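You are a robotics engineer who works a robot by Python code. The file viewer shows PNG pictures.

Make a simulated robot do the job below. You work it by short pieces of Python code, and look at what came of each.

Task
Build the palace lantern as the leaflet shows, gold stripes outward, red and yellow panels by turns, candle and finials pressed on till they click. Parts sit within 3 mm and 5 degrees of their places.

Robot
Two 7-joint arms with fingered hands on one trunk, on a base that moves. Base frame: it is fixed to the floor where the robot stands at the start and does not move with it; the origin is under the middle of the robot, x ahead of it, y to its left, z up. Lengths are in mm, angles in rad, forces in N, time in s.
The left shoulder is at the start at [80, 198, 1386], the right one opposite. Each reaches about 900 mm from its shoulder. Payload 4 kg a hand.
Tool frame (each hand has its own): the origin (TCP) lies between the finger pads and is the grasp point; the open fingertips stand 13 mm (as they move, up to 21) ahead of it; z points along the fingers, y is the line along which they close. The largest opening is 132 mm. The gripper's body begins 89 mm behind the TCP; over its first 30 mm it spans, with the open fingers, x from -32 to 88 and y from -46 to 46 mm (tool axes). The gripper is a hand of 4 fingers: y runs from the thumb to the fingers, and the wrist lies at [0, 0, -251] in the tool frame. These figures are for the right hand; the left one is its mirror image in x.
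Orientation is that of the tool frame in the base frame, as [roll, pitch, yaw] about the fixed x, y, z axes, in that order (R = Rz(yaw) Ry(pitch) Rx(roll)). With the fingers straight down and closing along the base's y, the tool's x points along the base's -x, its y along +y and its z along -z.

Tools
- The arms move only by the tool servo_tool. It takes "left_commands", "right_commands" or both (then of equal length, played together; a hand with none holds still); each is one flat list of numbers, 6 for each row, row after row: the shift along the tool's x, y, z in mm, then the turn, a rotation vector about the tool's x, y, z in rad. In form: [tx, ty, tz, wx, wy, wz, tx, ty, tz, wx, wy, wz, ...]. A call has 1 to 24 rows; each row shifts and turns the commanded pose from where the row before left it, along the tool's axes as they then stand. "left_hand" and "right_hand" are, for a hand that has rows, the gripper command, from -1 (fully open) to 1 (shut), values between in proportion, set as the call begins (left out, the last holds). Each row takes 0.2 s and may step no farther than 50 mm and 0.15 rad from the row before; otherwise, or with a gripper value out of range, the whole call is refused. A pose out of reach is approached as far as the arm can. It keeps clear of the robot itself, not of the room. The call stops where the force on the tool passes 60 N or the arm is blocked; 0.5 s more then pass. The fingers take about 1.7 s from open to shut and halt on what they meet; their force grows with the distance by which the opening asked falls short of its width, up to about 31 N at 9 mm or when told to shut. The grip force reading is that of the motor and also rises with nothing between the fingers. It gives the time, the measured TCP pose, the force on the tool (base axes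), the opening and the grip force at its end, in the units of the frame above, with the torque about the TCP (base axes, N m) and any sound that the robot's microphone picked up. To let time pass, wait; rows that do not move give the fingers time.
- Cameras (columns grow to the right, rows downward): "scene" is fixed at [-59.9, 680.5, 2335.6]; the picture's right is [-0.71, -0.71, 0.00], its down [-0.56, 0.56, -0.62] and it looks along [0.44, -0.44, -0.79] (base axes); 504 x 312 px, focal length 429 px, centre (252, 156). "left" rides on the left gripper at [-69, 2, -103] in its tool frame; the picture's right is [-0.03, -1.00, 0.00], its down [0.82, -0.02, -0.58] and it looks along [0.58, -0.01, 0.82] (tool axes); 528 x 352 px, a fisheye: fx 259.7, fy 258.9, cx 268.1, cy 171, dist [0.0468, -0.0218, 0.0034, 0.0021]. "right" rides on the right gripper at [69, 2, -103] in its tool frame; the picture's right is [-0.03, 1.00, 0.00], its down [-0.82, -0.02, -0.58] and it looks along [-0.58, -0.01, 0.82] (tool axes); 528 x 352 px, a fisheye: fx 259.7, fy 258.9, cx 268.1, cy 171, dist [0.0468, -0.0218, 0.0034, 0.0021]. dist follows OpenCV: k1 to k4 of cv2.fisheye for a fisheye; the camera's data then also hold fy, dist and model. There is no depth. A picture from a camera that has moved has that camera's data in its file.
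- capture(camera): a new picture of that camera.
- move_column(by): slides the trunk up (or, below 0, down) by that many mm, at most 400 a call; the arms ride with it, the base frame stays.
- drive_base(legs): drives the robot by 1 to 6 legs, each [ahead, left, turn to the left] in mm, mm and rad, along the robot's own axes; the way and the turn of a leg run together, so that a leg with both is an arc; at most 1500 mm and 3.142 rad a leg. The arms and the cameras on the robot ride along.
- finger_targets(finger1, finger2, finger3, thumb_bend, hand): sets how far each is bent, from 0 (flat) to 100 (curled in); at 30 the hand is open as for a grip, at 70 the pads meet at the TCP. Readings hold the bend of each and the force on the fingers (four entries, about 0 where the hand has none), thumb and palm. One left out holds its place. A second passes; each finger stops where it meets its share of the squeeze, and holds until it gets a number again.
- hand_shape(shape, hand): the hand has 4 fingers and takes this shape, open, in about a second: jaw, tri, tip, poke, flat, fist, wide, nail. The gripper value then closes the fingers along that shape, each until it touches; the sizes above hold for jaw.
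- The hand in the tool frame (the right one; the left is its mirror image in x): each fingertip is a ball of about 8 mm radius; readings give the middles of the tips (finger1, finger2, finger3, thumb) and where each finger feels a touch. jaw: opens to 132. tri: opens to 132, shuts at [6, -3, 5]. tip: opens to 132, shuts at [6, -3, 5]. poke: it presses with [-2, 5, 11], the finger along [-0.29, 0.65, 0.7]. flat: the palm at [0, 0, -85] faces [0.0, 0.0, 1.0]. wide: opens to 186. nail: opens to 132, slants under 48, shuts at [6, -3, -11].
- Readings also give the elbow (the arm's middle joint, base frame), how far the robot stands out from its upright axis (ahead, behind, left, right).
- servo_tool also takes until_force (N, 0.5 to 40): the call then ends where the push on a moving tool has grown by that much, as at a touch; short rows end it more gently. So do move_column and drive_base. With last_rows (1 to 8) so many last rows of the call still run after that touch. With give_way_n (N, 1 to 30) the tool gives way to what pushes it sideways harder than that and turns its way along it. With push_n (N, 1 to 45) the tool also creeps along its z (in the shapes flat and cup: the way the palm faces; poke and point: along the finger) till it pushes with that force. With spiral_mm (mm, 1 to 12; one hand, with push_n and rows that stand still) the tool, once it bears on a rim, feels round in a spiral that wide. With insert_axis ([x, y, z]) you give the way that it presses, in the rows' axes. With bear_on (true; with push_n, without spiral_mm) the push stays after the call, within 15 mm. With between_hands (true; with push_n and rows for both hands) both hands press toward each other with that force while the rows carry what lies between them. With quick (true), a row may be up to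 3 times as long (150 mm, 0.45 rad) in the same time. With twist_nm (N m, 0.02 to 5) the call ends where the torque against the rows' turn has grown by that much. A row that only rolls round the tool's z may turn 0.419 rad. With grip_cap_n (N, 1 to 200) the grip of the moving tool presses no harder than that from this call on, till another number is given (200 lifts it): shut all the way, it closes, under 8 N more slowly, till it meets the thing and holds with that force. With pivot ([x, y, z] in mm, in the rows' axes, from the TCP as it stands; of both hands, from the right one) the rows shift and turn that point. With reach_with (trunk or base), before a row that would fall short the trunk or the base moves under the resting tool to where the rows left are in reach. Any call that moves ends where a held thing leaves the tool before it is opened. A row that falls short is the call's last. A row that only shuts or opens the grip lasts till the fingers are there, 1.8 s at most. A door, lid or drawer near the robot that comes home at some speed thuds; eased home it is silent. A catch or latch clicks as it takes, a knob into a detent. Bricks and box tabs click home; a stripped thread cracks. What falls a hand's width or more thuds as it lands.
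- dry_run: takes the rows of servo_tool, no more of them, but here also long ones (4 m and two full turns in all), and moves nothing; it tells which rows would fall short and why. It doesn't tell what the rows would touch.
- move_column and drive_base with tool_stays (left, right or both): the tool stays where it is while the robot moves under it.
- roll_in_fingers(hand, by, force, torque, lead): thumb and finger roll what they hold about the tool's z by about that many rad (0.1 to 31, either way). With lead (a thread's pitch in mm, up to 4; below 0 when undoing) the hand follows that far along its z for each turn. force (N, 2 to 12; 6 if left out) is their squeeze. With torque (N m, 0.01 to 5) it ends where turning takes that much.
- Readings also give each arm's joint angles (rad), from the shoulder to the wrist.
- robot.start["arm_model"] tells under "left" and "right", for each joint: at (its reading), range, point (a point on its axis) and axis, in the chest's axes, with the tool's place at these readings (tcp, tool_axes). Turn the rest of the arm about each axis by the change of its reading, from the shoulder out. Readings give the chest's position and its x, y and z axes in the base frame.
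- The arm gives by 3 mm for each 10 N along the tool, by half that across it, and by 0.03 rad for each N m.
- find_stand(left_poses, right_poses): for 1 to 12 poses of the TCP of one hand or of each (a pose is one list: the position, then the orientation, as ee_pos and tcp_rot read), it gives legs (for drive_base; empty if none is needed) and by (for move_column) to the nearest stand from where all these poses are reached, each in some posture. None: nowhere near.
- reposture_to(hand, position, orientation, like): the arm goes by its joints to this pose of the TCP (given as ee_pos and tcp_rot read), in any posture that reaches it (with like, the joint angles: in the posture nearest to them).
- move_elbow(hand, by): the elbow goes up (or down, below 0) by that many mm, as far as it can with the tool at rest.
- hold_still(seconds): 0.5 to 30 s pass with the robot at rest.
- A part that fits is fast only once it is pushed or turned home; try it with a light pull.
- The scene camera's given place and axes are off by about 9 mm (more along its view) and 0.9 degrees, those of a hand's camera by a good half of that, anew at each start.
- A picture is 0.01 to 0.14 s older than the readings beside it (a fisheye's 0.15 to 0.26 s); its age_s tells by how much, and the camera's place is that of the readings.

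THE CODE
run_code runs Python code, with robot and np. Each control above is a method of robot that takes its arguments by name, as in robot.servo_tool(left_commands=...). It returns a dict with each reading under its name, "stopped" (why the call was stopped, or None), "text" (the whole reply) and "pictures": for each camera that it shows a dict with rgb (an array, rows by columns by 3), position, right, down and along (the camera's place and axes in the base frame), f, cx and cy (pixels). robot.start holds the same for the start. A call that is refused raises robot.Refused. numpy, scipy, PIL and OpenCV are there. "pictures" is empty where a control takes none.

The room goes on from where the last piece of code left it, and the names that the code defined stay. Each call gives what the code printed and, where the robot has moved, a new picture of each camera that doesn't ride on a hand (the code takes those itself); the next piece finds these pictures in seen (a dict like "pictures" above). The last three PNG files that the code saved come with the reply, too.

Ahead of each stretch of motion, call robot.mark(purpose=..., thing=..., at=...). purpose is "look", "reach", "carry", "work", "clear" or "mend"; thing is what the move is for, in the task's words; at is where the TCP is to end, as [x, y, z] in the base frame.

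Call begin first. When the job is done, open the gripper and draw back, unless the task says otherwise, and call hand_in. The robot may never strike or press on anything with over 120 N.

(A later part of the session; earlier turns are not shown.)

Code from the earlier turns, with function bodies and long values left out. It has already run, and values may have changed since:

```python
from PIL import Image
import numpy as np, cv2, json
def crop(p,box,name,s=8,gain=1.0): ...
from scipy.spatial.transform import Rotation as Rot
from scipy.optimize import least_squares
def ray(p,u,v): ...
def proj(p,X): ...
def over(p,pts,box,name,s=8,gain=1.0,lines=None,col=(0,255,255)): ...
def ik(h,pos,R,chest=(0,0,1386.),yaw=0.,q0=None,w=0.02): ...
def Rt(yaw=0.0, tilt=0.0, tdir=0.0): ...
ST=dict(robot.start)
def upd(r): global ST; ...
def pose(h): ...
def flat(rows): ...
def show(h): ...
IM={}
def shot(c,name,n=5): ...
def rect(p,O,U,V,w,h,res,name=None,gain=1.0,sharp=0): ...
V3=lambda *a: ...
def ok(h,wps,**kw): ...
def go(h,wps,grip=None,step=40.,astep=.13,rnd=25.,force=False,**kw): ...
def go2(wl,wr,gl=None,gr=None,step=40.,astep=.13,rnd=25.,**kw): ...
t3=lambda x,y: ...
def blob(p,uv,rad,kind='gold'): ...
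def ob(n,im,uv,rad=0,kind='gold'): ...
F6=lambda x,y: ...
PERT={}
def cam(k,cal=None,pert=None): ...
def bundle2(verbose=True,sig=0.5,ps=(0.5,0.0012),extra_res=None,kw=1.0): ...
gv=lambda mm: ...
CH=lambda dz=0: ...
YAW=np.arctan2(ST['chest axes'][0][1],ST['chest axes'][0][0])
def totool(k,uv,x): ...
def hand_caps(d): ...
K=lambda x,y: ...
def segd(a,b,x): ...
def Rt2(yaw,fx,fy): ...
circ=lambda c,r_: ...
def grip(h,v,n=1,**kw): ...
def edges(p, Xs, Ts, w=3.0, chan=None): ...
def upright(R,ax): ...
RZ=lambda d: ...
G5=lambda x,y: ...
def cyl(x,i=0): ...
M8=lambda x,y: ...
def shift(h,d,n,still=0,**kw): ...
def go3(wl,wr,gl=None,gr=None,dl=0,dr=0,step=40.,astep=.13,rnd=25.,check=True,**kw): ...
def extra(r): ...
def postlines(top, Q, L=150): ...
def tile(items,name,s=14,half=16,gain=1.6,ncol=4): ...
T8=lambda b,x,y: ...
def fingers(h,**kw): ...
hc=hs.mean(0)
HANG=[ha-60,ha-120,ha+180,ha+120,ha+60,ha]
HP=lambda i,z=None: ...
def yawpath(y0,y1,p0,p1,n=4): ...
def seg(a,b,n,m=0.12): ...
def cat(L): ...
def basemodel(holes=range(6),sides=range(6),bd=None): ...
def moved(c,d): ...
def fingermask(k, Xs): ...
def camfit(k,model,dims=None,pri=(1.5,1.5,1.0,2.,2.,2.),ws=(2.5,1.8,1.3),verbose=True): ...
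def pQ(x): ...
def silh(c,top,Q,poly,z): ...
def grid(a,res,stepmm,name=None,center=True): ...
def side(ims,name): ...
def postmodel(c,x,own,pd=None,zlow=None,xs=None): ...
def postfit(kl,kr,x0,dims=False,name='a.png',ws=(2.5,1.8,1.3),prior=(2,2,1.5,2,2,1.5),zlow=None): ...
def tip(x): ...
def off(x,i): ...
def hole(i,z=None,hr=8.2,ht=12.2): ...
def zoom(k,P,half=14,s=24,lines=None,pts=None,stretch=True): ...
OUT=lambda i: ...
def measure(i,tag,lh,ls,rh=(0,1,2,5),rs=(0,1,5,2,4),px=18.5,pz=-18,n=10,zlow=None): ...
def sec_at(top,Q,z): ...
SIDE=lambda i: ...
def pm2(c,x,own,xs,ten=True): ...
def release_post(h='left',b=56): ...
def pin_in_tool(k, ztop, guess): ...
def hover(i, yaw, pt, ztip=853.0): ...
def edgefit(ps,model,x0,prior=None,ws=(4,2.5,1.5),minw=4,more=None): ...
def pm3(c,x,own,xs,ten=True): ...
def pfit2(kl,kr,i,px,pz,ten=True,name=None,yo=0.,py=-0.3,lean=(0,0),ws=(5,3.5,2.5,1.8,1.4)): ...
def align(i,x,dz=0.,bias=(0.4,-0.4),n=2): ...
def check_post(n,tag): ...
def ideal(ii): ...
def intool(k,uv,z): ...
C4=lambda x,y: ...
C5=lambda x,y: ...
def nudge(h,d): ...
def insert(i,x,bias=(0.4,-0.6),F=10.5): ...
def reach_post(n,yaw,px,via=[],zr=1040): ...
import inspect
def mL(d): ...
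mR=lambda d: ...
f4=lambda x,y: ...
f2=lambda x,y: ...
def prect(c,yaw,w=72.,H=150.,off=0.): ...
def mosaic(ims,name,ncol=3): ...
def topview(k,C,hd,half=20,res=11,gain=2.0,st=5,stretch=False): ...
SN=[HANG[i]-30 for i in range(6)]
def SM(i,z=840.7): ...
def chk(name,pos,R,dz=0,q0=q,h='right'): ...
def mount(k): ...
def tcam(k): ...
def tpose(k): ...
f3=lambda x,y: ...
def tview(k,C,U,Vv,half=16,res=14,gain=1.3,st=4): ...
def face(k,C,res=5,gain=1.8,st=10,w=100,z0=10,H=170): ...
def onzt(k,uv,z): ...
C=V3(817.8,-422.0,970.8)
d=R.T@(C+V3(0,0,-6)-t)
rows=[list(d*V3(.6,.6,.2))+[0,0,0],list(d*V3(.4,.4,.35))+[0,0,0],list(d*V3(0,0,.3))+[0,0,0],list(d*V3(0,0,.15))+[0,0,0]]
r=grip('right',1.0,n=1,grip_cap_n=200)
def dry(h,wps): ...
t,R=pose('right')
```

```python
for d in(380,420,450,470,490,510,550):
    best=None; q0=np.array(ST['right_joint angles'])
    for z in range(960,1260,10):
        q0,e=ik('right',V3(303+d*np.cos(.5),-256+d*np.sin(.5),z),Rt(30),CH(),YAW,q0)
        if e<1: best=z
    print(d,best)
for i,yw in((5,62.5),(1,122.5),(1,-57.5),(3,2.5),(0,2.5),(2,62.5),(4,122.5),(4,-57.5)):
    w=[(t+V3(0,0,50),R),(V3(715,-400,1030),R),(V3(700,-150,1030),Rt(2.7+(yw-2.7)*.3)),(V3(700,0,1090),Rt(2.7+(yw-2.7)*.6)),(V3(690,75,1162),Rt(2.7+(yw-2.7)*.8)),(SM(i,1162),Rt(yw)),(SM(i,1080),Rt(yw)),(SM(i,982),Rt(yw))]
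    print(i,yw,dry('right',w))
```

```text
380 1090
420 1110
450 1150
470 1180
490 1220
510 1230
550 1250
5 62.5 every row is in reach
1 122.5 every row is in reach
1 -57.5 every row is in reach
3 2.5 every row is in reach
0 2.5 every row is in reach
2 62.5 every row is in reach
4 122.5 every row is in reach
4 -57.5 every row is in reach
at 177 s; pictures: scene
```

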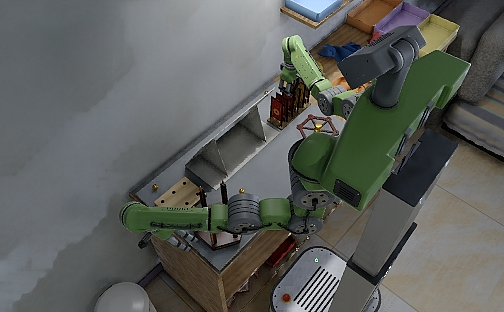

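```python
def carry_panel(i,yw,zh=1161,first=None):
    t,R=pose('right'); f=lambda a:Rt(2.7+(yw-2.7)*a); m=SM(i,zh)
    robot.mark(purpose='carry',thing=COL,at=[float(v) for v in m])
    w=[(t+V3(0,0,50),R),(V3(715,t[1]-4,1040),R),(V3(690,-200,1050),f(.25)),(V3(685,-20,1095),f(.65)),(V3(680,65,1168),f(.9)),((V3(680,65,1168)+2*SM(i,1168))/3,f(1)),(m,Rt(yw))]
    return go('right',w,step=44,astep=.13,rnd=22)
COL='red panel'
carry_panel(5,62.5)
shot('left','L54',6); shot('right','R54',6)
def gl(i,z=992.7): return [sec_at(HP(j%6,z),RZ(HANG[j%6]+180),0) for j in(i,i+1)]
over(cam('L54'),None,(170,120,390,330),'a.png',4,1.5,gl(5))
over(cam('R54'),None,(150,10,390,250),'b.png',4,1.5,gl(5))
```

```text
right pos [ 670.7  179.1 1159.1] rot [-3.141, -0.005, -2.054] F [0.4, -0.7, 0.6] T [0.02, -0.01, -0.02] open 0.0 grip 30.9 q [-0.78, 0.703, 0.796, 0.531, 1.943, 2.754, 0.145] chest z 1412.9 t 181.7
 err [ 2.41  4.02 -1.9 ] [-0.27  0.1  -0.19]
at 182 s; pictures: scene, a.png, b.png
```

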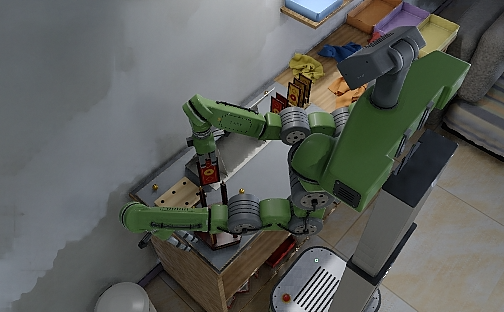

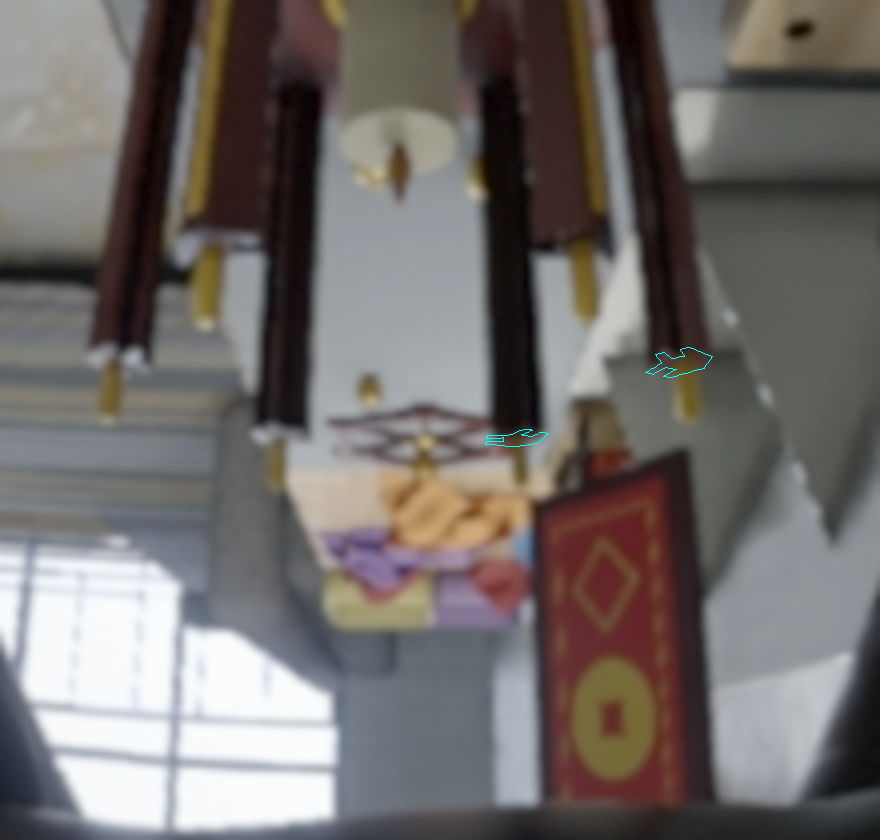

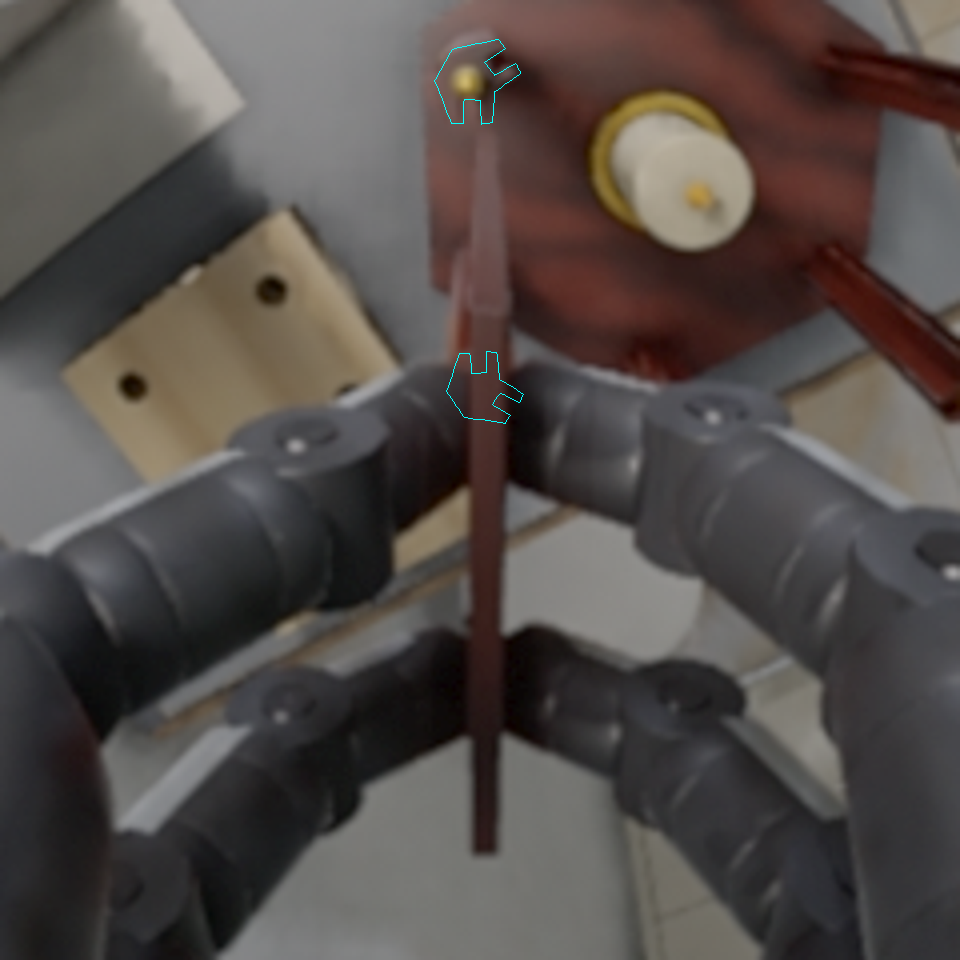

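```python
def zc(k,box,s=14,lo=1,hi=99,sharp=0.,gain=1.):
    a=IM[k]['rgb'].astype(np.float32)
    if sharp: a=a+sharp*(a-cv2.GaussianBlur(a,(0,0),1.2))
    a=a[box[1]:box[3],box[0]:box[2]]; l,h=np.percentile(a,(lo,hi)); a=np.clip((a-l)/(h-l),0,1)**(1/gain)*255
    return Image.fromarray(a.astype(np.uint8)).resize(((box[2]-box[0])*s,(box[3]-box[1])*s),Image.BICUBIC)
shot('left','L54',16); shot('right','R54',16)
zc('R54',(245,10,295,100),12,sharp=.8).save('a.png')
zc('L54',(285,195,360,275),13,sharp=.8,gain=1.3).save('b.png')
crop(IM['R54'],(0,0,528,352),'c.png',2,1.4)
```

```text
at 182 s; pictures: a.png, b.png, c.png
```

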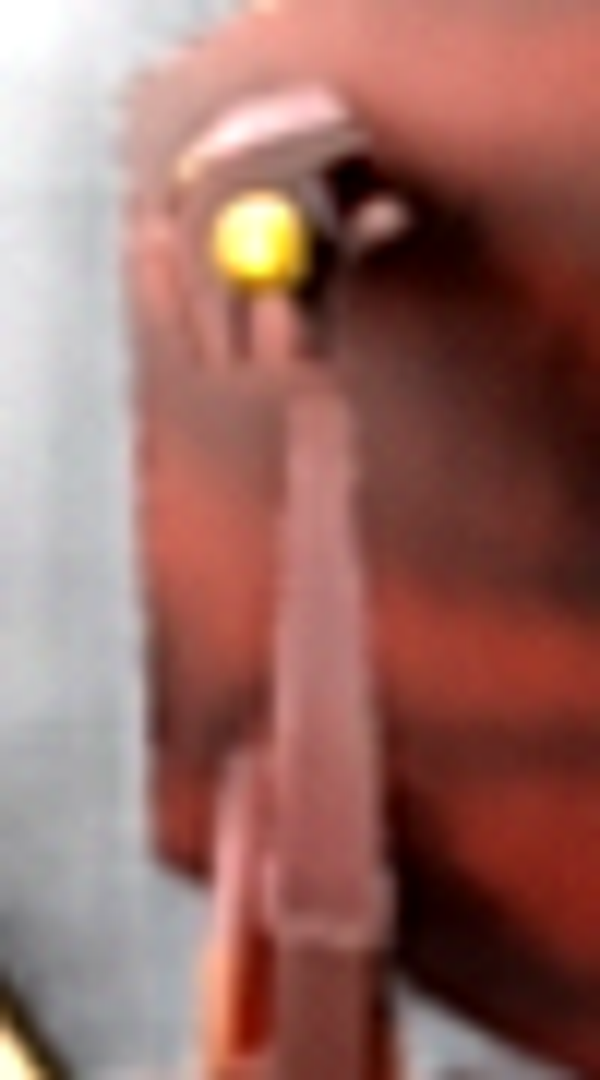

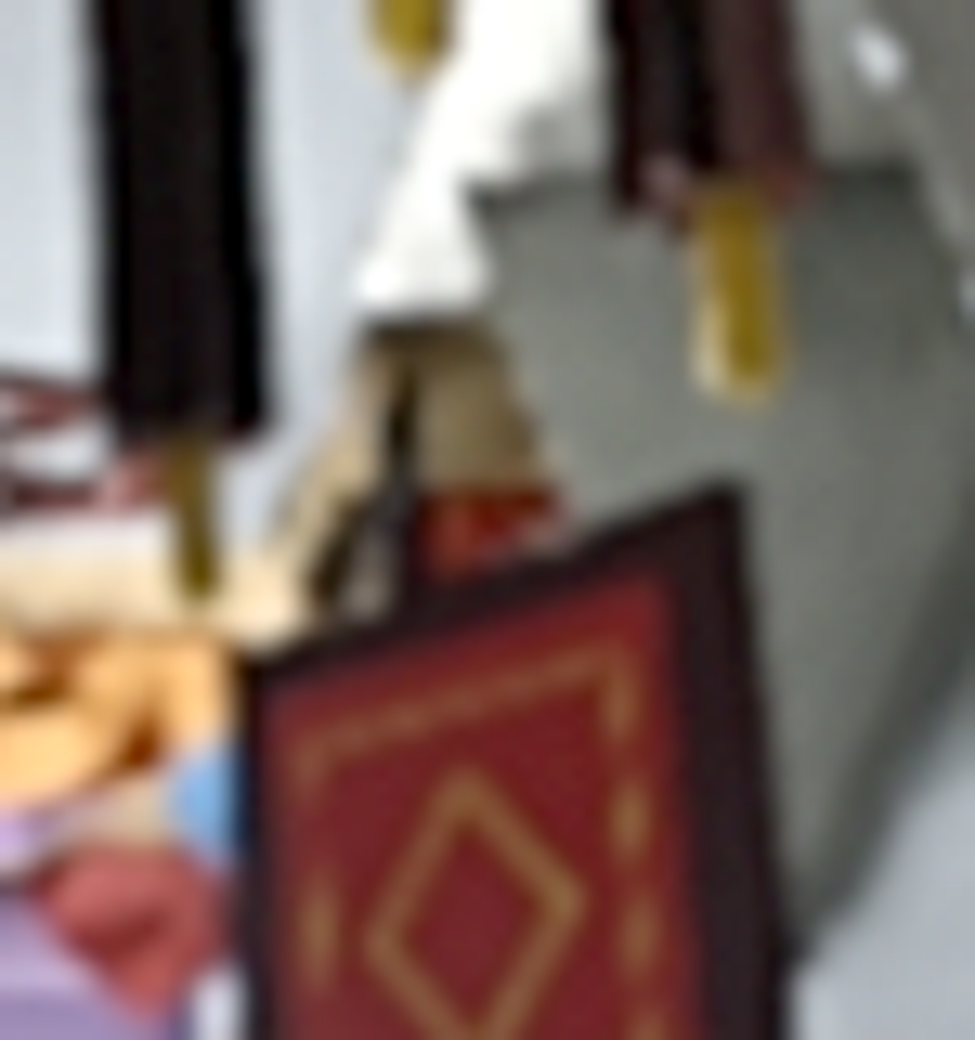

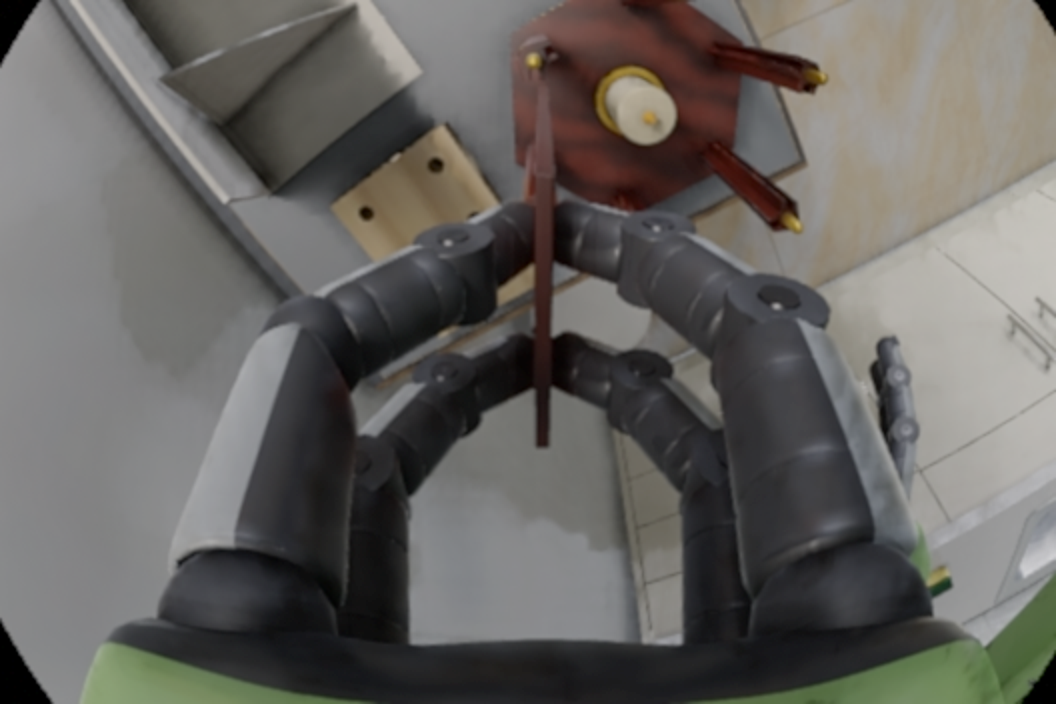

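```python
h_=np.array([(-7.2,4.1),(0.8,11.8),(3.2,10.4),(0.4,5.5),(4.6,3.1),(7.4,8.0),(9.6,6.7),(5.9,0)])
SEC2=np.vstack([h_,h_[-2::-1]*[1,-1],h_[:1]])
PT=np.zeros((6,2))   # lean of each post: offset of its top
ZT=992.7
PAN=dict(W=74.,H=150.,T=3.8,fw=28.,fb=6.,cr=18.3)
def ptop(i,z=ZT,pt=None):
    pt=PT if pt is None else pt; return HP(i,z)+V3(*pt[i],0)*(z-hc[2])/152.
def pin_edges(c,i,pt,r=3.3):
    A,B=ptop(i,ZT+4,pt),ptop(i,ZT+17,pt); v=B-c['position']; v/=np.linalg.norm(v); e=np.cross(v,[0,0,1.]); s=np.linalg.norm(e); e/=s; u=np.cross(e,v); L=[]
    for sg in(1,-1): L.append(seg(A+sg*r*e,B+sg*r*e,4,.05))
    a=np.radians([30,60,90,120,150]); L.append((B+r*(np.cos(a)[:,None]*e+np.sin(a)[:,None]*u),-np.sin(a)[:,None]*e+np.cos(a)[:,None]*u))
    P,T=cat(L); return P,T
def post_edges(c,i,pt,z0=870,z1=988,n=10):
    Q=RZ(HANG[i]+180); S=np.c_[SEC2,np.zeros(len(SEC2))]@Q.T; v=HP(i)-c['position']; e=np.cross(v,[0,0,1.]); pr=S@e
    return cat([seg(ptop(i,z0,pt)+S[j],ptop(i,z1,pt)+S[j],n,0.02) for j in(pr.argmin(),pr.argmax())])
def pframe(x,yw):
    # x: middle of the panel's lower edge, then turns (deg) about its width, its normal and the upright
    return x[:3],RZ(yw)@Rot.from_rotvec(np.radians(x[3:6])).as_matrix()
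def panel_edges(c,x,yw,own,D):
    O,Q=pframe(x,yw); P=lambda u,v,z:O+Q@V3(u,v,z); w,H,t=D['W']/2,D['H'],D['T']/2; cl=Q.T@(c['position']-O); L=[]
    if own:
        for s in(1,-1):
            L.append(seg(P(-w,s*t,3),P(-w,s*t,H-3),14,.02)); L.append(seg(P(-w+2,s*t,H),P(w-2,s*t,H),14,.02))
        for u,z in((-w,0),(-w,H),(w,H)): L.append(seg(P(u,-t,z),P(u,t,z),3,.3))
    else:
        s=np.sign(cl[1]); su=np.sign(cl[0]); f=s*t
        L.append(seg(P(su*w,(-f if abs(cl[0])>w else f),3),P(su*w,(-f if abs(cl[0])>w else f),100),12,.02)); L.append(seg(P(-su*w,f,3),P(-su*w,f,100),12,.02))
        L.append(seg(P(-w,f,0),P(w,f,0),10,.08))
        for q in(1,-1): L.append(seg(P(q*D['fw'],f,D['fb']+4),P(q*D['fw'],f,100),12,.02))
        L.append(seg(P(-D['fw'],f,D['fb']),P(D['fw'],f,D['fb']),8,.1))
        a=np.arange(16)*np.pi/8; L.append((np.array([P(D['cr']*np.cos(b),f,H/2+D['cr']*np.sin(b)) for b in a]),np.array([Q@V3(-np.sin(b),0,np.cos(b)) for b in a])))
    return cat(L)
def hidden(c,P,skip=None,panels=(),mg=2.):
    o=c['position']; d=P-o; hid=np.zeros(len(P),bool)
    for j,(C,r,z1) in enumerate([(HP(j),11.,ZT) for j in range(6)]+[(HP(j),3.3,ZT+20) for j in range(6)]+[(hc,21.,917)]):
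        if skip is not None and j<12 and j%6==skip: continue
        for s in np.linspace(.02,.995,160):
            q=o+s*d; hid|=(np.linalg.norm(q[:,:2]-C[:2],axis=1)<r+mg)&(q[:,2]<z1+mg)&(q[:,2]>hc[2])
    for O,Q in panels:
        a=Q.T@(o-O); b=(P-O)@Q; s=a[1]/(a[1]-b[:,1]); q=a+s[:,None]*(b-a)
        hid|=(s>0)&(s<.995)&(np.abs(q[:,0])<37+mg)&(q[:,2]>-mg)&(q[:,2]<150+mg)
    return hid
def inview(k,P,masks):
    uv=proj(cam(k),P); okk=(uv[:,0]>4)&(uv[:,0]<523)&(uv[:,1]>3)&(uv[:,1]<312); u=np.clip(uv.round().astype(int),0,[527,351])
    return okk&(masks[u[:,1],u[:,0]]==0)
def polymask(polys):
    m=np.zeros((352,528),np.uint8)
    for p in polys: cv2.fillPoly(m,[np.array(p,np.int32)],1)
    return m
MR=polymask([[(268,96),(250,97),(232,108),(205,111),(160,138),(130,155),(80,280),(0,352),(210,352),(210,245),(268,196)],[(274,96),(290,96),(315,103),(350,106),(375,130),(420,145),(470,285),(528,352),(335,352),(335,245),(274,196)]])
ML=polymask([[(0,80),(125,90),(147,100),(147,150),(162,165),(160,230),(205,325),(0,352)],[(528,90),(402,100),(402,150),(385,165),(395,230),(362,325),(528,352)]])
DONE=[]
def done_panels(): return [(SM(i),RZ(SN[i]+90)) for i in DONE]
print(tpose('R54'))
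```

```text
(array([ 669.65,  179.24, 1158.74]), array([[-0.46, -0.89, -0.  ],
       [-0.89,  0.46, -0.  ],
       [ 0.  ,  0.  , -1.  ]]))
at 182 s; pictures: none, as the robot has not moved
```

```python
def joint(kl,kr,yw,xp0,fitdims=(),ptsd=0.8,ws=(3.,2.,1.5,1.2),camsd=(2.,5.),panel=True,psd=(4,4,4,2,2,2)):
    ks=[kl,kr]; c0=[cam(k) for k in ks]; D0=dict(PAN); pt0=PT.copy()
    x0=np.r_[np.zeros(24),xp0,[D0[n] for n in fitdims]]
    sd=np.r_[([camsd[0]]*3+[camsd[1]]*3)*2,[ptsd]*12,psd,[2.]*len(fitdims)]
    def parts(x,j):
        c=c0[j]; pt=pt0+x[12:24].reshape(6,2); D=dict(D0,**dict(zip(fitdims,x[30:])))
        L=[('base',None,basemodel((),range(6)))]+[('pin',i,pin_edges(c,i,pt)) for i in range(6)]+[('post',i,post_edges(c,i,pt)) for i in range(6)]
        if panel: L.append(('panel',None,panel_edges(c,x[24:30],yw,j==1,D)))
        return L
    vis=[];wts=[]
    for j,k in enumerate(ks):
        v=[];wt=[]
        for n,i,(P,T) in parts(x0,j):
            pans=done_panels()+([pframe(xp0,yw)] if panel and n!='panel' else [])
            a=inview(k,P,MR if j else ML)&~hidden(c0[j],P,i,pans)
            if n=='post' and np.linalg.norm((HP(i)-c0[j]['position'])[:2])<130: a[:]=False
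            if n!='panel' and j==1: a&=~((np.abs(proj(c0[j],P)[:,0]-272)<8)&(proj(c0[j],P)[:,1]>42))
            v.append(a); wt.append(np.full(len(P),{'base':.5,'pin':1.,'post':.6,'panel':1.}[n]))
        vis.append(np.concatenate(v)); wts.append(np.concatenate(wt)[vis[-1]])
    def model(x,j): P,T=cat([p[2] for p in parts(x,j)]); return P[vis[j]],T[vis[j]]
    cs=lambda x:[moved(c0[0],x[:6]),moved(c0[1],x[6:12])]
    x=x0.copy()
    for w in ws:
        E=[edges(c,*model(x,j),w=w) for j,c in enumerate(cs(x))]; sc=max(1.,w/1.3)
        def f(x):
            r=np.concatenate([((proj(c,model(x,j)[0])-e[0])*e[1]).sum(1)*(e[2]>3)*np.minimum(1,e[2]/12)/.3*wts[j] for j,(c,e) in enumerate(zip(cs(x),E))])
            f.m=np.median(np.abs(r))*.3
            return np.r_[np.sign(r)*np.sqrt(np.log1p((r/(1.5*sc))**2))*1.5*sc*.7,(x-x0)/sd]
        s=least_squares(f,x,max_nfev=12); x=s.x
    f(x); S=np.sqrt(np.diag(np.linalg.inv(s.jac.T@s.jac)))
    for k,d in zip(ks,(x[:6],x[6:12])):
        o=PERT.get(k,np.zeros(6)); PERT[k]=o+np.r_[d[:3],d[3:]/1000]
    print('med',round(f.m,2),'dL',x[:6],'dR',x[6:12],'dims',dict(zip(fitdims,x[30:].round(2))))
    return dict(xp=x[24:30],sd=S[24:30],pt=pt0+x[12:24].reshape(6,2),pts=[model(x,j)[0] for j in(0,1)],dims=dict(zip(fitdims,x[30:])),yw=yw,kl=kl,kr=kr)
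def report(J,i):
    O,Q=pframe(J['xp'],J['yw']); a,b=ptop(i,ZT,J['pt']),ptop((i+1)%6,ZT,J['pt']); F=RZ(J['yw'])
    if (b-a)@F[:,0]<0: a,b=b,a
    ch=(b-a)/np.linalg.norm(b-a); F=RZ(np.degrees(np.arctan2(ch[1],ch[0]))); m=(a+b)/2
    d=F.T@(O-m); rv=np.degrees(Rot.from_matrix(F.T@Q).as_rotvec())
    print('span',round(np.linalg.norm(b-a),2),'offset (chord,normal,up)',d,'turns (about chord,normal,up) deg',rv,'sd',J['sd'])
    print('post tops',J['pt'].round(2).tolist()); J['m'],J['F']=m,F; return d,rv
def jshow(J,i):
    cl,cr=cam(J['kl']),cam(J['kr']); uv=proj(cl,np.array([ptop(i,ZT),ptop((i+1)%6,ZT)])); u0,v0=int(uv[:,0].mean()),int(uv[:,1].mean())
    a=over(cl,J['pts'][0],(u0-62,max(0,v0-35),u0+62,min(330,v0+95)),None,7,1.5); b=over(cr,J['pts'][1],(248,10,296,140),None,7,1.6); side([a,b],'a.png')
t,R=tpose('R54'); x0=np.r_[t+R@V3(1,-.6,142),0,0,0]; print(x0)
import time; t0=time.time()
J=joint('L54','R54',62.5,x0,fitdims=('W','H','fw','fb','cr','T')); print(time.time()-t0); report(J,5); jshow(J,5)
over(cam('L54'),J['pts'][0],(170,30,390,330),'b.png',4,1.5); over(cam('R54'),J['pts'][1],(230,0,430,240),'c.png',5,1.5)
```

```text
[ 669.3   177.7  1016.75    0.      0.      0.  ]
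med 0.18 dL [-1.31  2.05  2.63 -4.2  -3.01  1.07] dR [ 0.92  2.73  3.2  -7.89  3.05  5.53] dims {'W': np.float64(72.22), 'H': np.float64(149.08), 'fw': np.float64(28.12), 'fb': np.float64(0.64), 'cr': np.float64(18.11), 'T': np.float64(4.0)}
13.249202013015747
span 86.56 offset (chord,normal,up) [ 4.81  2.97 30.1 ] turns (about chord,normal,up) deg [ 0.42  0.01 -1.35] sd [0.35 0.57 0.36 0.15 0.18 0.21]
post tops [[0.05, -0.91], [-0.73, 0.14], [0.0, -0.19], [0.02, 0.24], [0.58, -0.24], [0.54, 0.59]]
at 182 s; pictures: a.png, b.png, c.png
```

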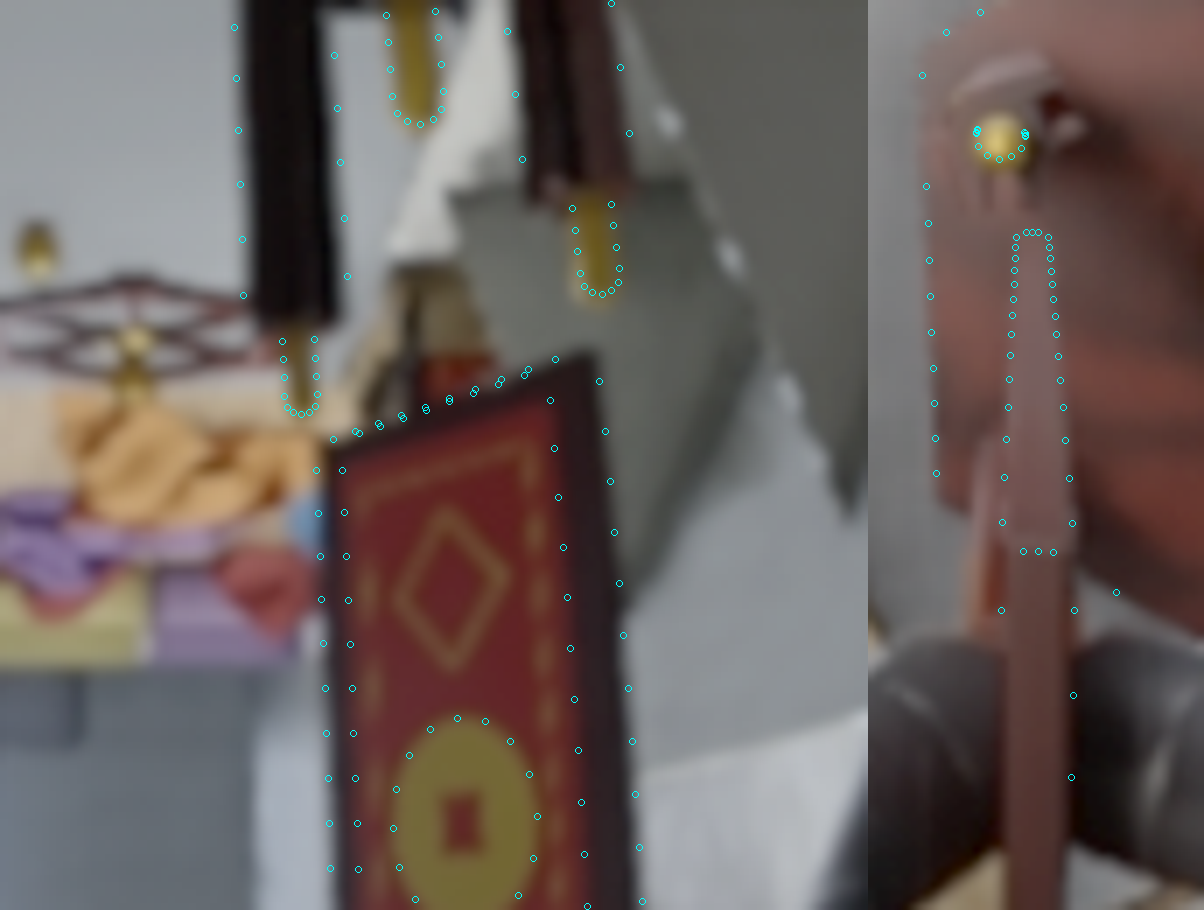

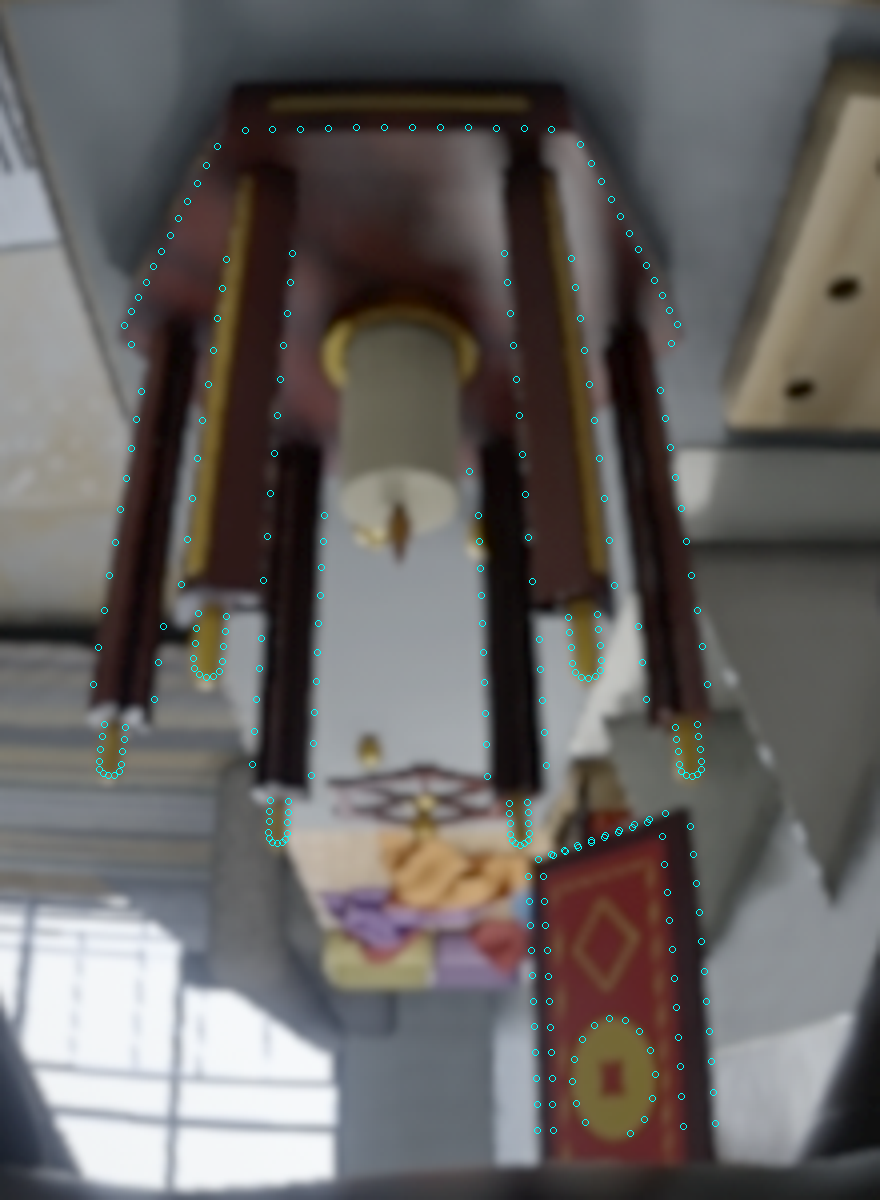

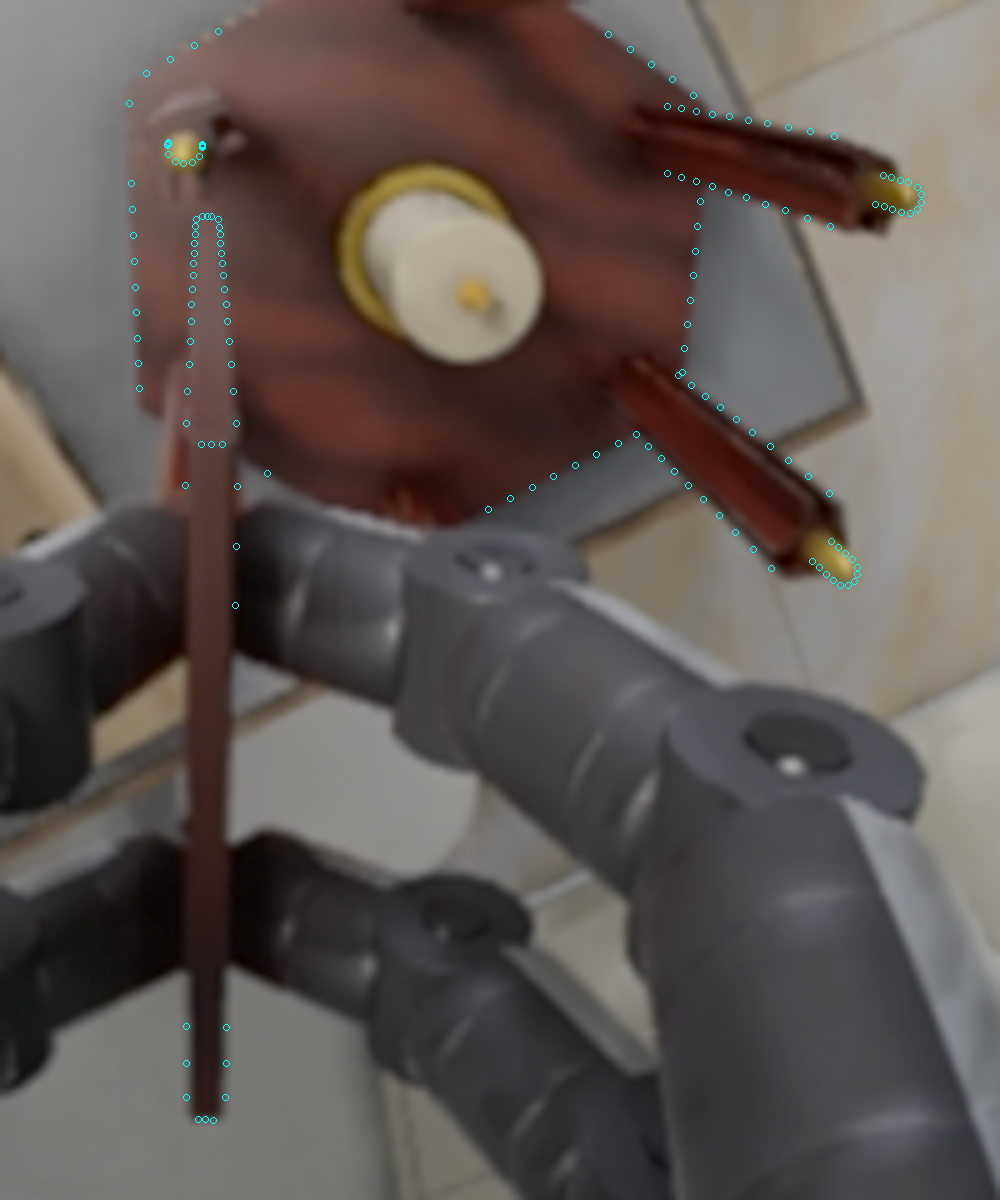

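```python
src=inspect.getsource(joint).replace("a=inview(k,P,MR if j else ML)&","a=inview(k,P,(MR*0 if n=='panel' else MR) if j else ML)&").replace("[2.]*len(fitdims)]","[.7]*len(fitdims)]")
JSRC=src; exec(src)
PAN.update(W=73.,H=149.5,T=3.7,fw=28.,fb=6.,cr=18.2)
J=joint('L54','R54',62.5,J['xp'],fitdims=('W','H','fw','fb','cr','T'),ws=(2.,1.5,1.2)); report(J,5); jshow(J,5)
t,R=tpose('R54'); O,Q=pframe(J['xp'],62.5); print('in tool',R.T@(O-t),R.T@(O+Q[:,2]*J['dims']['H']-t),np.degrees(Rot.from_matrix(R.T@Q@np.diag([-1,1,-1.])).as_rotvec()))
def ghost(J,k,gain=1.):
    O,Q=pframe(J['xp'],J['yw']); c=cam(k); s=np.sign((Q.T@(c['position']-O))[1]); return grid(rect(c,O+Q@V3(-50,s*1.85,110),Q[:,0],-Q[:,2],100,120,7,gain=gain),7,10)
ghost(J,'L54',1.3).save('b.png')
```

```text
med 0.18 dL [-0.57  0.97 -0.34 -2.39 -0.42  1.7 ] dR [-0.05  1.32  0.84 -3.34 -1.07  2.75] dims {'W': np.float64(72.42), 'H': np.float64(149.15), 'fw': np.float64(28.09), 'fb': np.float64(5.97), 'cr': np.float64(18.12), 'T': np.float64(3.88)}
span 86.3 offset (chord,normal,up) [ 5.08  3.25 30.55] turns (about chord,normal,up) deg [ 0.24  0.21 -1.1 ] sd [0.34 0.55 0.32 0.14 0.17 0.19]
post tops [[0.22, -0.58], [-0.68, 0.27], [-0.13, -0.05], [-0.21, 0.5], [0.56, -0.04], [0.79, 0.58]]
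in tool [ -0.18   1.11 138.82] [  1.47   0.16 -10.32] [-0.37 -0.63  1.44]
at 182 s; pictures: a.png, b.png
```

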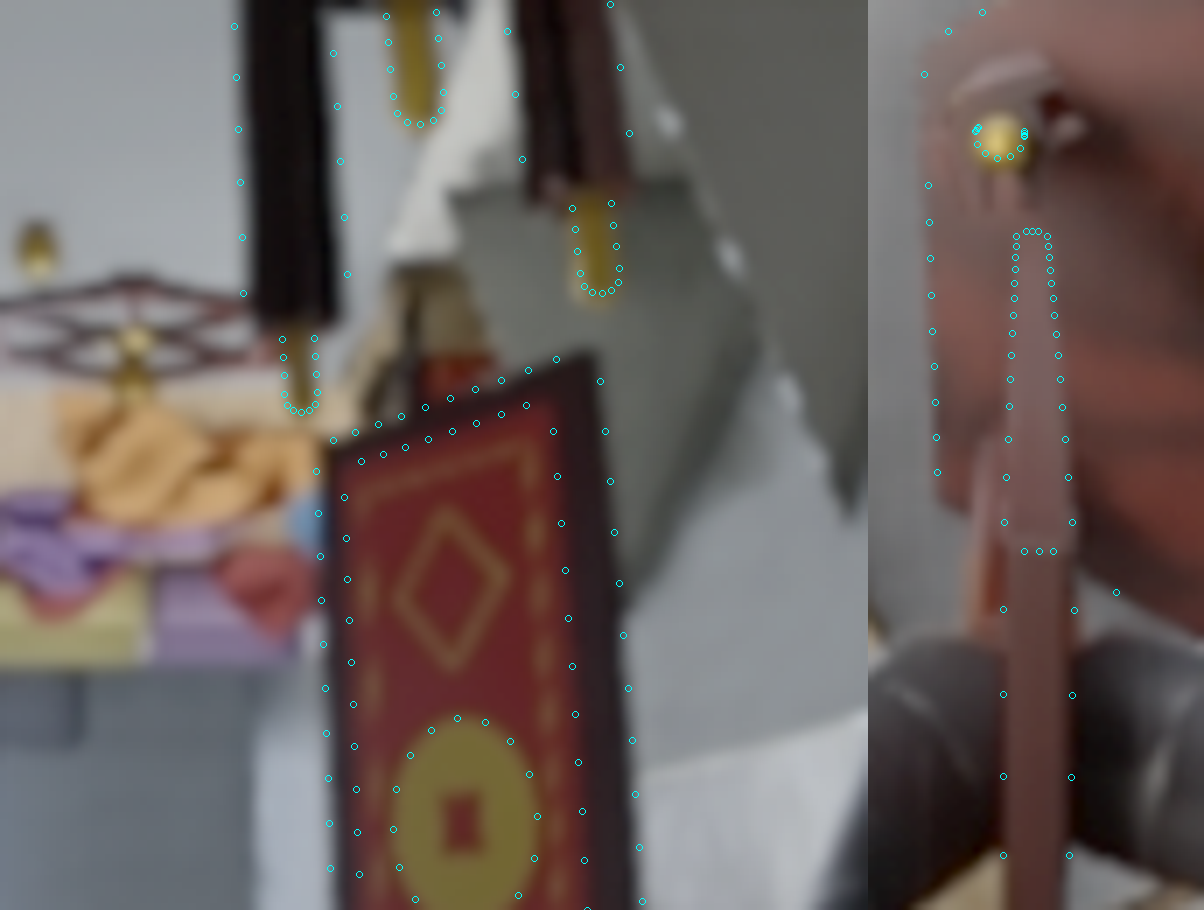

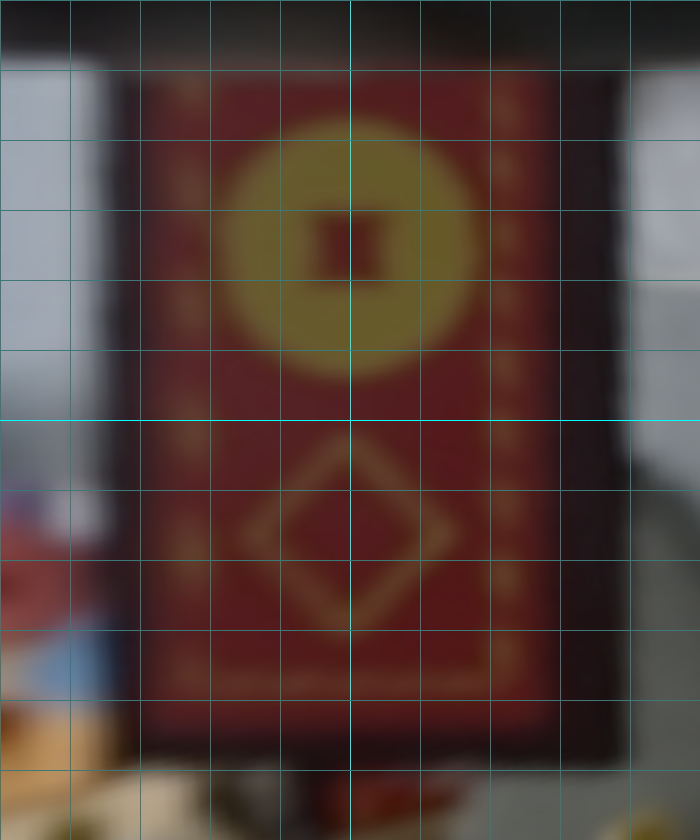

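```python
def pin_edges(c,i,pt,r=3.3):
    A,B=ptop(i,ZT+3,pt),ptop(i,ZT+17,pt); v=B-c['position']; v/=np.linalg.norm(v); e=np.cross(v,[0,0,1.]); s=np.linalg.norm(e); e/=s; u=np.cross(e,v); L=[]
    near=np.linalg.norm((HP(i)-c['position'])[:2])<60
    for sg in(1,-1): L.append(seg(A+sg*r*e,B+sg*r*e,4,.05))
    a=np.radians([30,60,90,120,150]); L.append((B+r*(np.cos(a)[:,None]*e+np.sin(a)[:,None]*u),-np.sin(a)[:,None]*e+np.cos(a)[:,None]*u))
    if near: L.append((ptop(i,ZT,pt)+r*(np.cos(a)[:,None]*e-np.sin(a)[:,None]*u),np.sin(a)[:,None]*e+np.cos(a)[:,None]*u))
    return cat(L)
def goldpic(c):
    a=c['rgb'].astype(float); q=dict(c); q['rgb']=np.repeat((a[...,1]-a[...,2])[...,None],3,2); return q
def edges2(c,P,T,isg,w):
    e=[np.array(a) for a in edges(c,P,T,w=w)]
    if isg.any():
        g=edges(goldpic(c),P[isg],T[isg],w=w)
        for a,b in zip(e,g): a[isg]=b
    return e
JSRC=JSRC.replace("vis=[];wts=[]","vis=[];wts=[];isg=[]").replace("v=[];wt=[]","v=[];wt=[];gg=[]").replace("v.append(a); ","v.append(a); gg.append(np.full(len(P),n=='pin')); ").replace("wts.append(np.concatenate(wt)[vis[-1]])","wts.append(np.concatenate(wt)[vis[-1]]); isg.append(np.concatenate(gg)[vis[-1]])").replace("E=[edges(c,*model(x,j),w=w)","E=[edges2(c,*model(x,j),isg[j],w)")
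exec(JSRC)
PAN.update(W=72.5,H=149.2,T=3.9,fw=28.1,fb=6.,cr=18.1)
J=joint('L54','R54',62.5,J['xp'],ws=(2.,1.5,1.2),ptsd=.6); report(J,5); jshow(J,5)
t,R=tpose('R54'); O,Q=pframe(J['xp'],62.5); print('in tool',R.T@(O-t),R.T@(O+Q[:,2]*PAN['H']-t),np.degrees(Rot.from_matrix(R.T@Q@np.diag([-1,1,-1.])).as_rotvec()))
print(PERT['L54'],PERT['R54'])
```

```text
med 0.19 dL [ 0.66 -1.08 -0.31  3.38  2.36 -0.35] dR [ 0.05  0.8  -0.34 -1.83  1.64 -0.44] dims {}
span 84.67 offset (chord,normal,up) [ 5.77  3.59 29.45] turns (about chord,normal,up) deg [ 0.3   0.21 -0.65] sd [0.3  0.5  0.3  0.14 0.17 0.17]
post tops [[0.19, 0.42], [-0.6, -0.2], [0.12, -0.33], [-0.22, -0.52], [0.36, 0.39], [0.52, -0.12]]
in tool [ -0.82   1.16 139.42] [ 1.19  0.17 -9.76] [-0.39 -0.77  1.35]
[-1.22  1.94  1.98 -0.   -0.    0.  ] [ 0.93  4.85  3.7  -0.01  0.    0.01]
at 182 s; pictures: a.png
```

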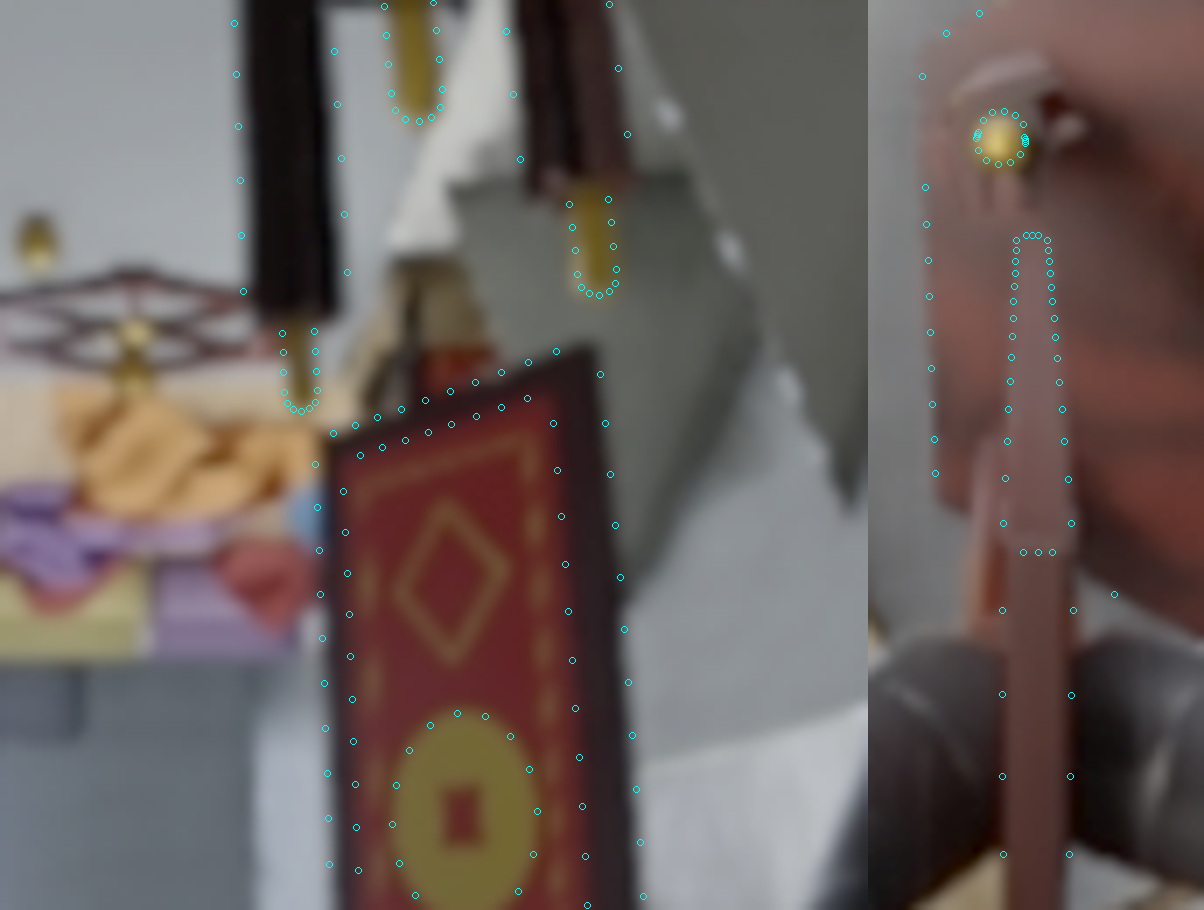

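```python
def prows(J,steps,bias=(0,0),rot=1.):
    # rows that line the panel up in the first row; steps: heights of its foot over the post tops after each row
    t,R=tpose(J['kr']); O,Q=pframe(J['xp'],J['yw']); F=J['F']; m=J['m']+F@V3(*bias,0)
    W=Rot.from_rotvec(rot*Rot.from_matrix(F@Q.T).as_rotvec()).as_matrix(); R2=W@R; rows=[]
    for n,hh in enumerate(steps):
        t2=m+V3(0,0,hh)+W@(t-O)
        rows.append(list(R.T@(t2-t))+list(Rot.from_matrix(R.T@R2).as_rotvec()) if n==0 else list(R2.T@(t2-tp))+[0,0,0]); tp=t2
    return rows
def pmeasure(i,tag,yw,Pt,n=12,**kw):
    kl,kr='L'+tag,'R'+tag; shot('left',kl,n); shot('right',kr,n)
    PERT[kl]=PERT[LAST[0]].copy(); PERT[kr]=PERT[LAST[1]].copy() if LAST[1] else np.zeros(6)
    t,R=tpose(kr); O=t+R@Pt[0]; Q=R@Pt[1]; x0=np.r_[O,np.degrees(Rot.from_matrix(RZ(yw).T@Q).as_rotvec())]
    J=joint(kl,kr,yw,x0,**kw); report(J,i); jshow(J,i); LAST[:]=kl,kr; print('in tool',ptool(J)[0]); return J
def ptool(J):
    t,R=tpose(J['kr']); O,Q=pframe(J['xp'],J['yw']); return R.T@(O-t),R.T@Q
LAST=['L54','R54']
robot.mark(purpose='carry',thing='red panel',at=[float(v) for v in pose('right')[0]+V3(0,0,-26)])
rows=prows(J,(25,15,7,4.)); print(np.round(rows,3))
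r=upd(robot.servo_tool(right_commands=flat(rows))); extra(r); show('right')
J=pmeasure(5,'55',62.5,ptool(J),ptsd=.6)
```

```text
[[ 6.22 -2.77  4.55  0.01 -0.   -0.01]
 [-0.14  0.07 10.    0.    0.    0.  ]
 [-0.11  0.05  8.    0.    0.    0.  ]
 [-0.04  0.02  3.    0.    0.    0.  ]]
right pos [ 670.2  171.7 1133.2] rot [-3.132, 0.0, -2.044] F [-0.6, -0.5, 0.8] T [-0.04, 0.01, -0.02] open 0.0 grip 30.9 q [-0.777, 0.606, 0.853, 0.527, 2.051, 2.62, 0.248] chest z 1416.5 t 183.0
med 0.22 dL [ 0.53 -0.45  0.44  3.11 -0.65 -0.6 ] dR [-0.98 -0.02  0.03  2.01  0.98 -2.99] dims {}
span 84.49 offset (chord,normal,up) [-0.    0.45  3.62] turns (about chord,normal,up) deg [ 0.03 -0.46 -0.28] sd [0.29 0.52 0.28 0.14 0.21 0.17]
post tops [[0.49, 0.38], [-0.69, -0.16], [0.29, -0.33], [-0.04, -0.76], [0.15, 0.65], [0.33, -0.11]]
in tool [ -1.68   1.73 139.54]
at 183 s; pictures: scene, a.png
```

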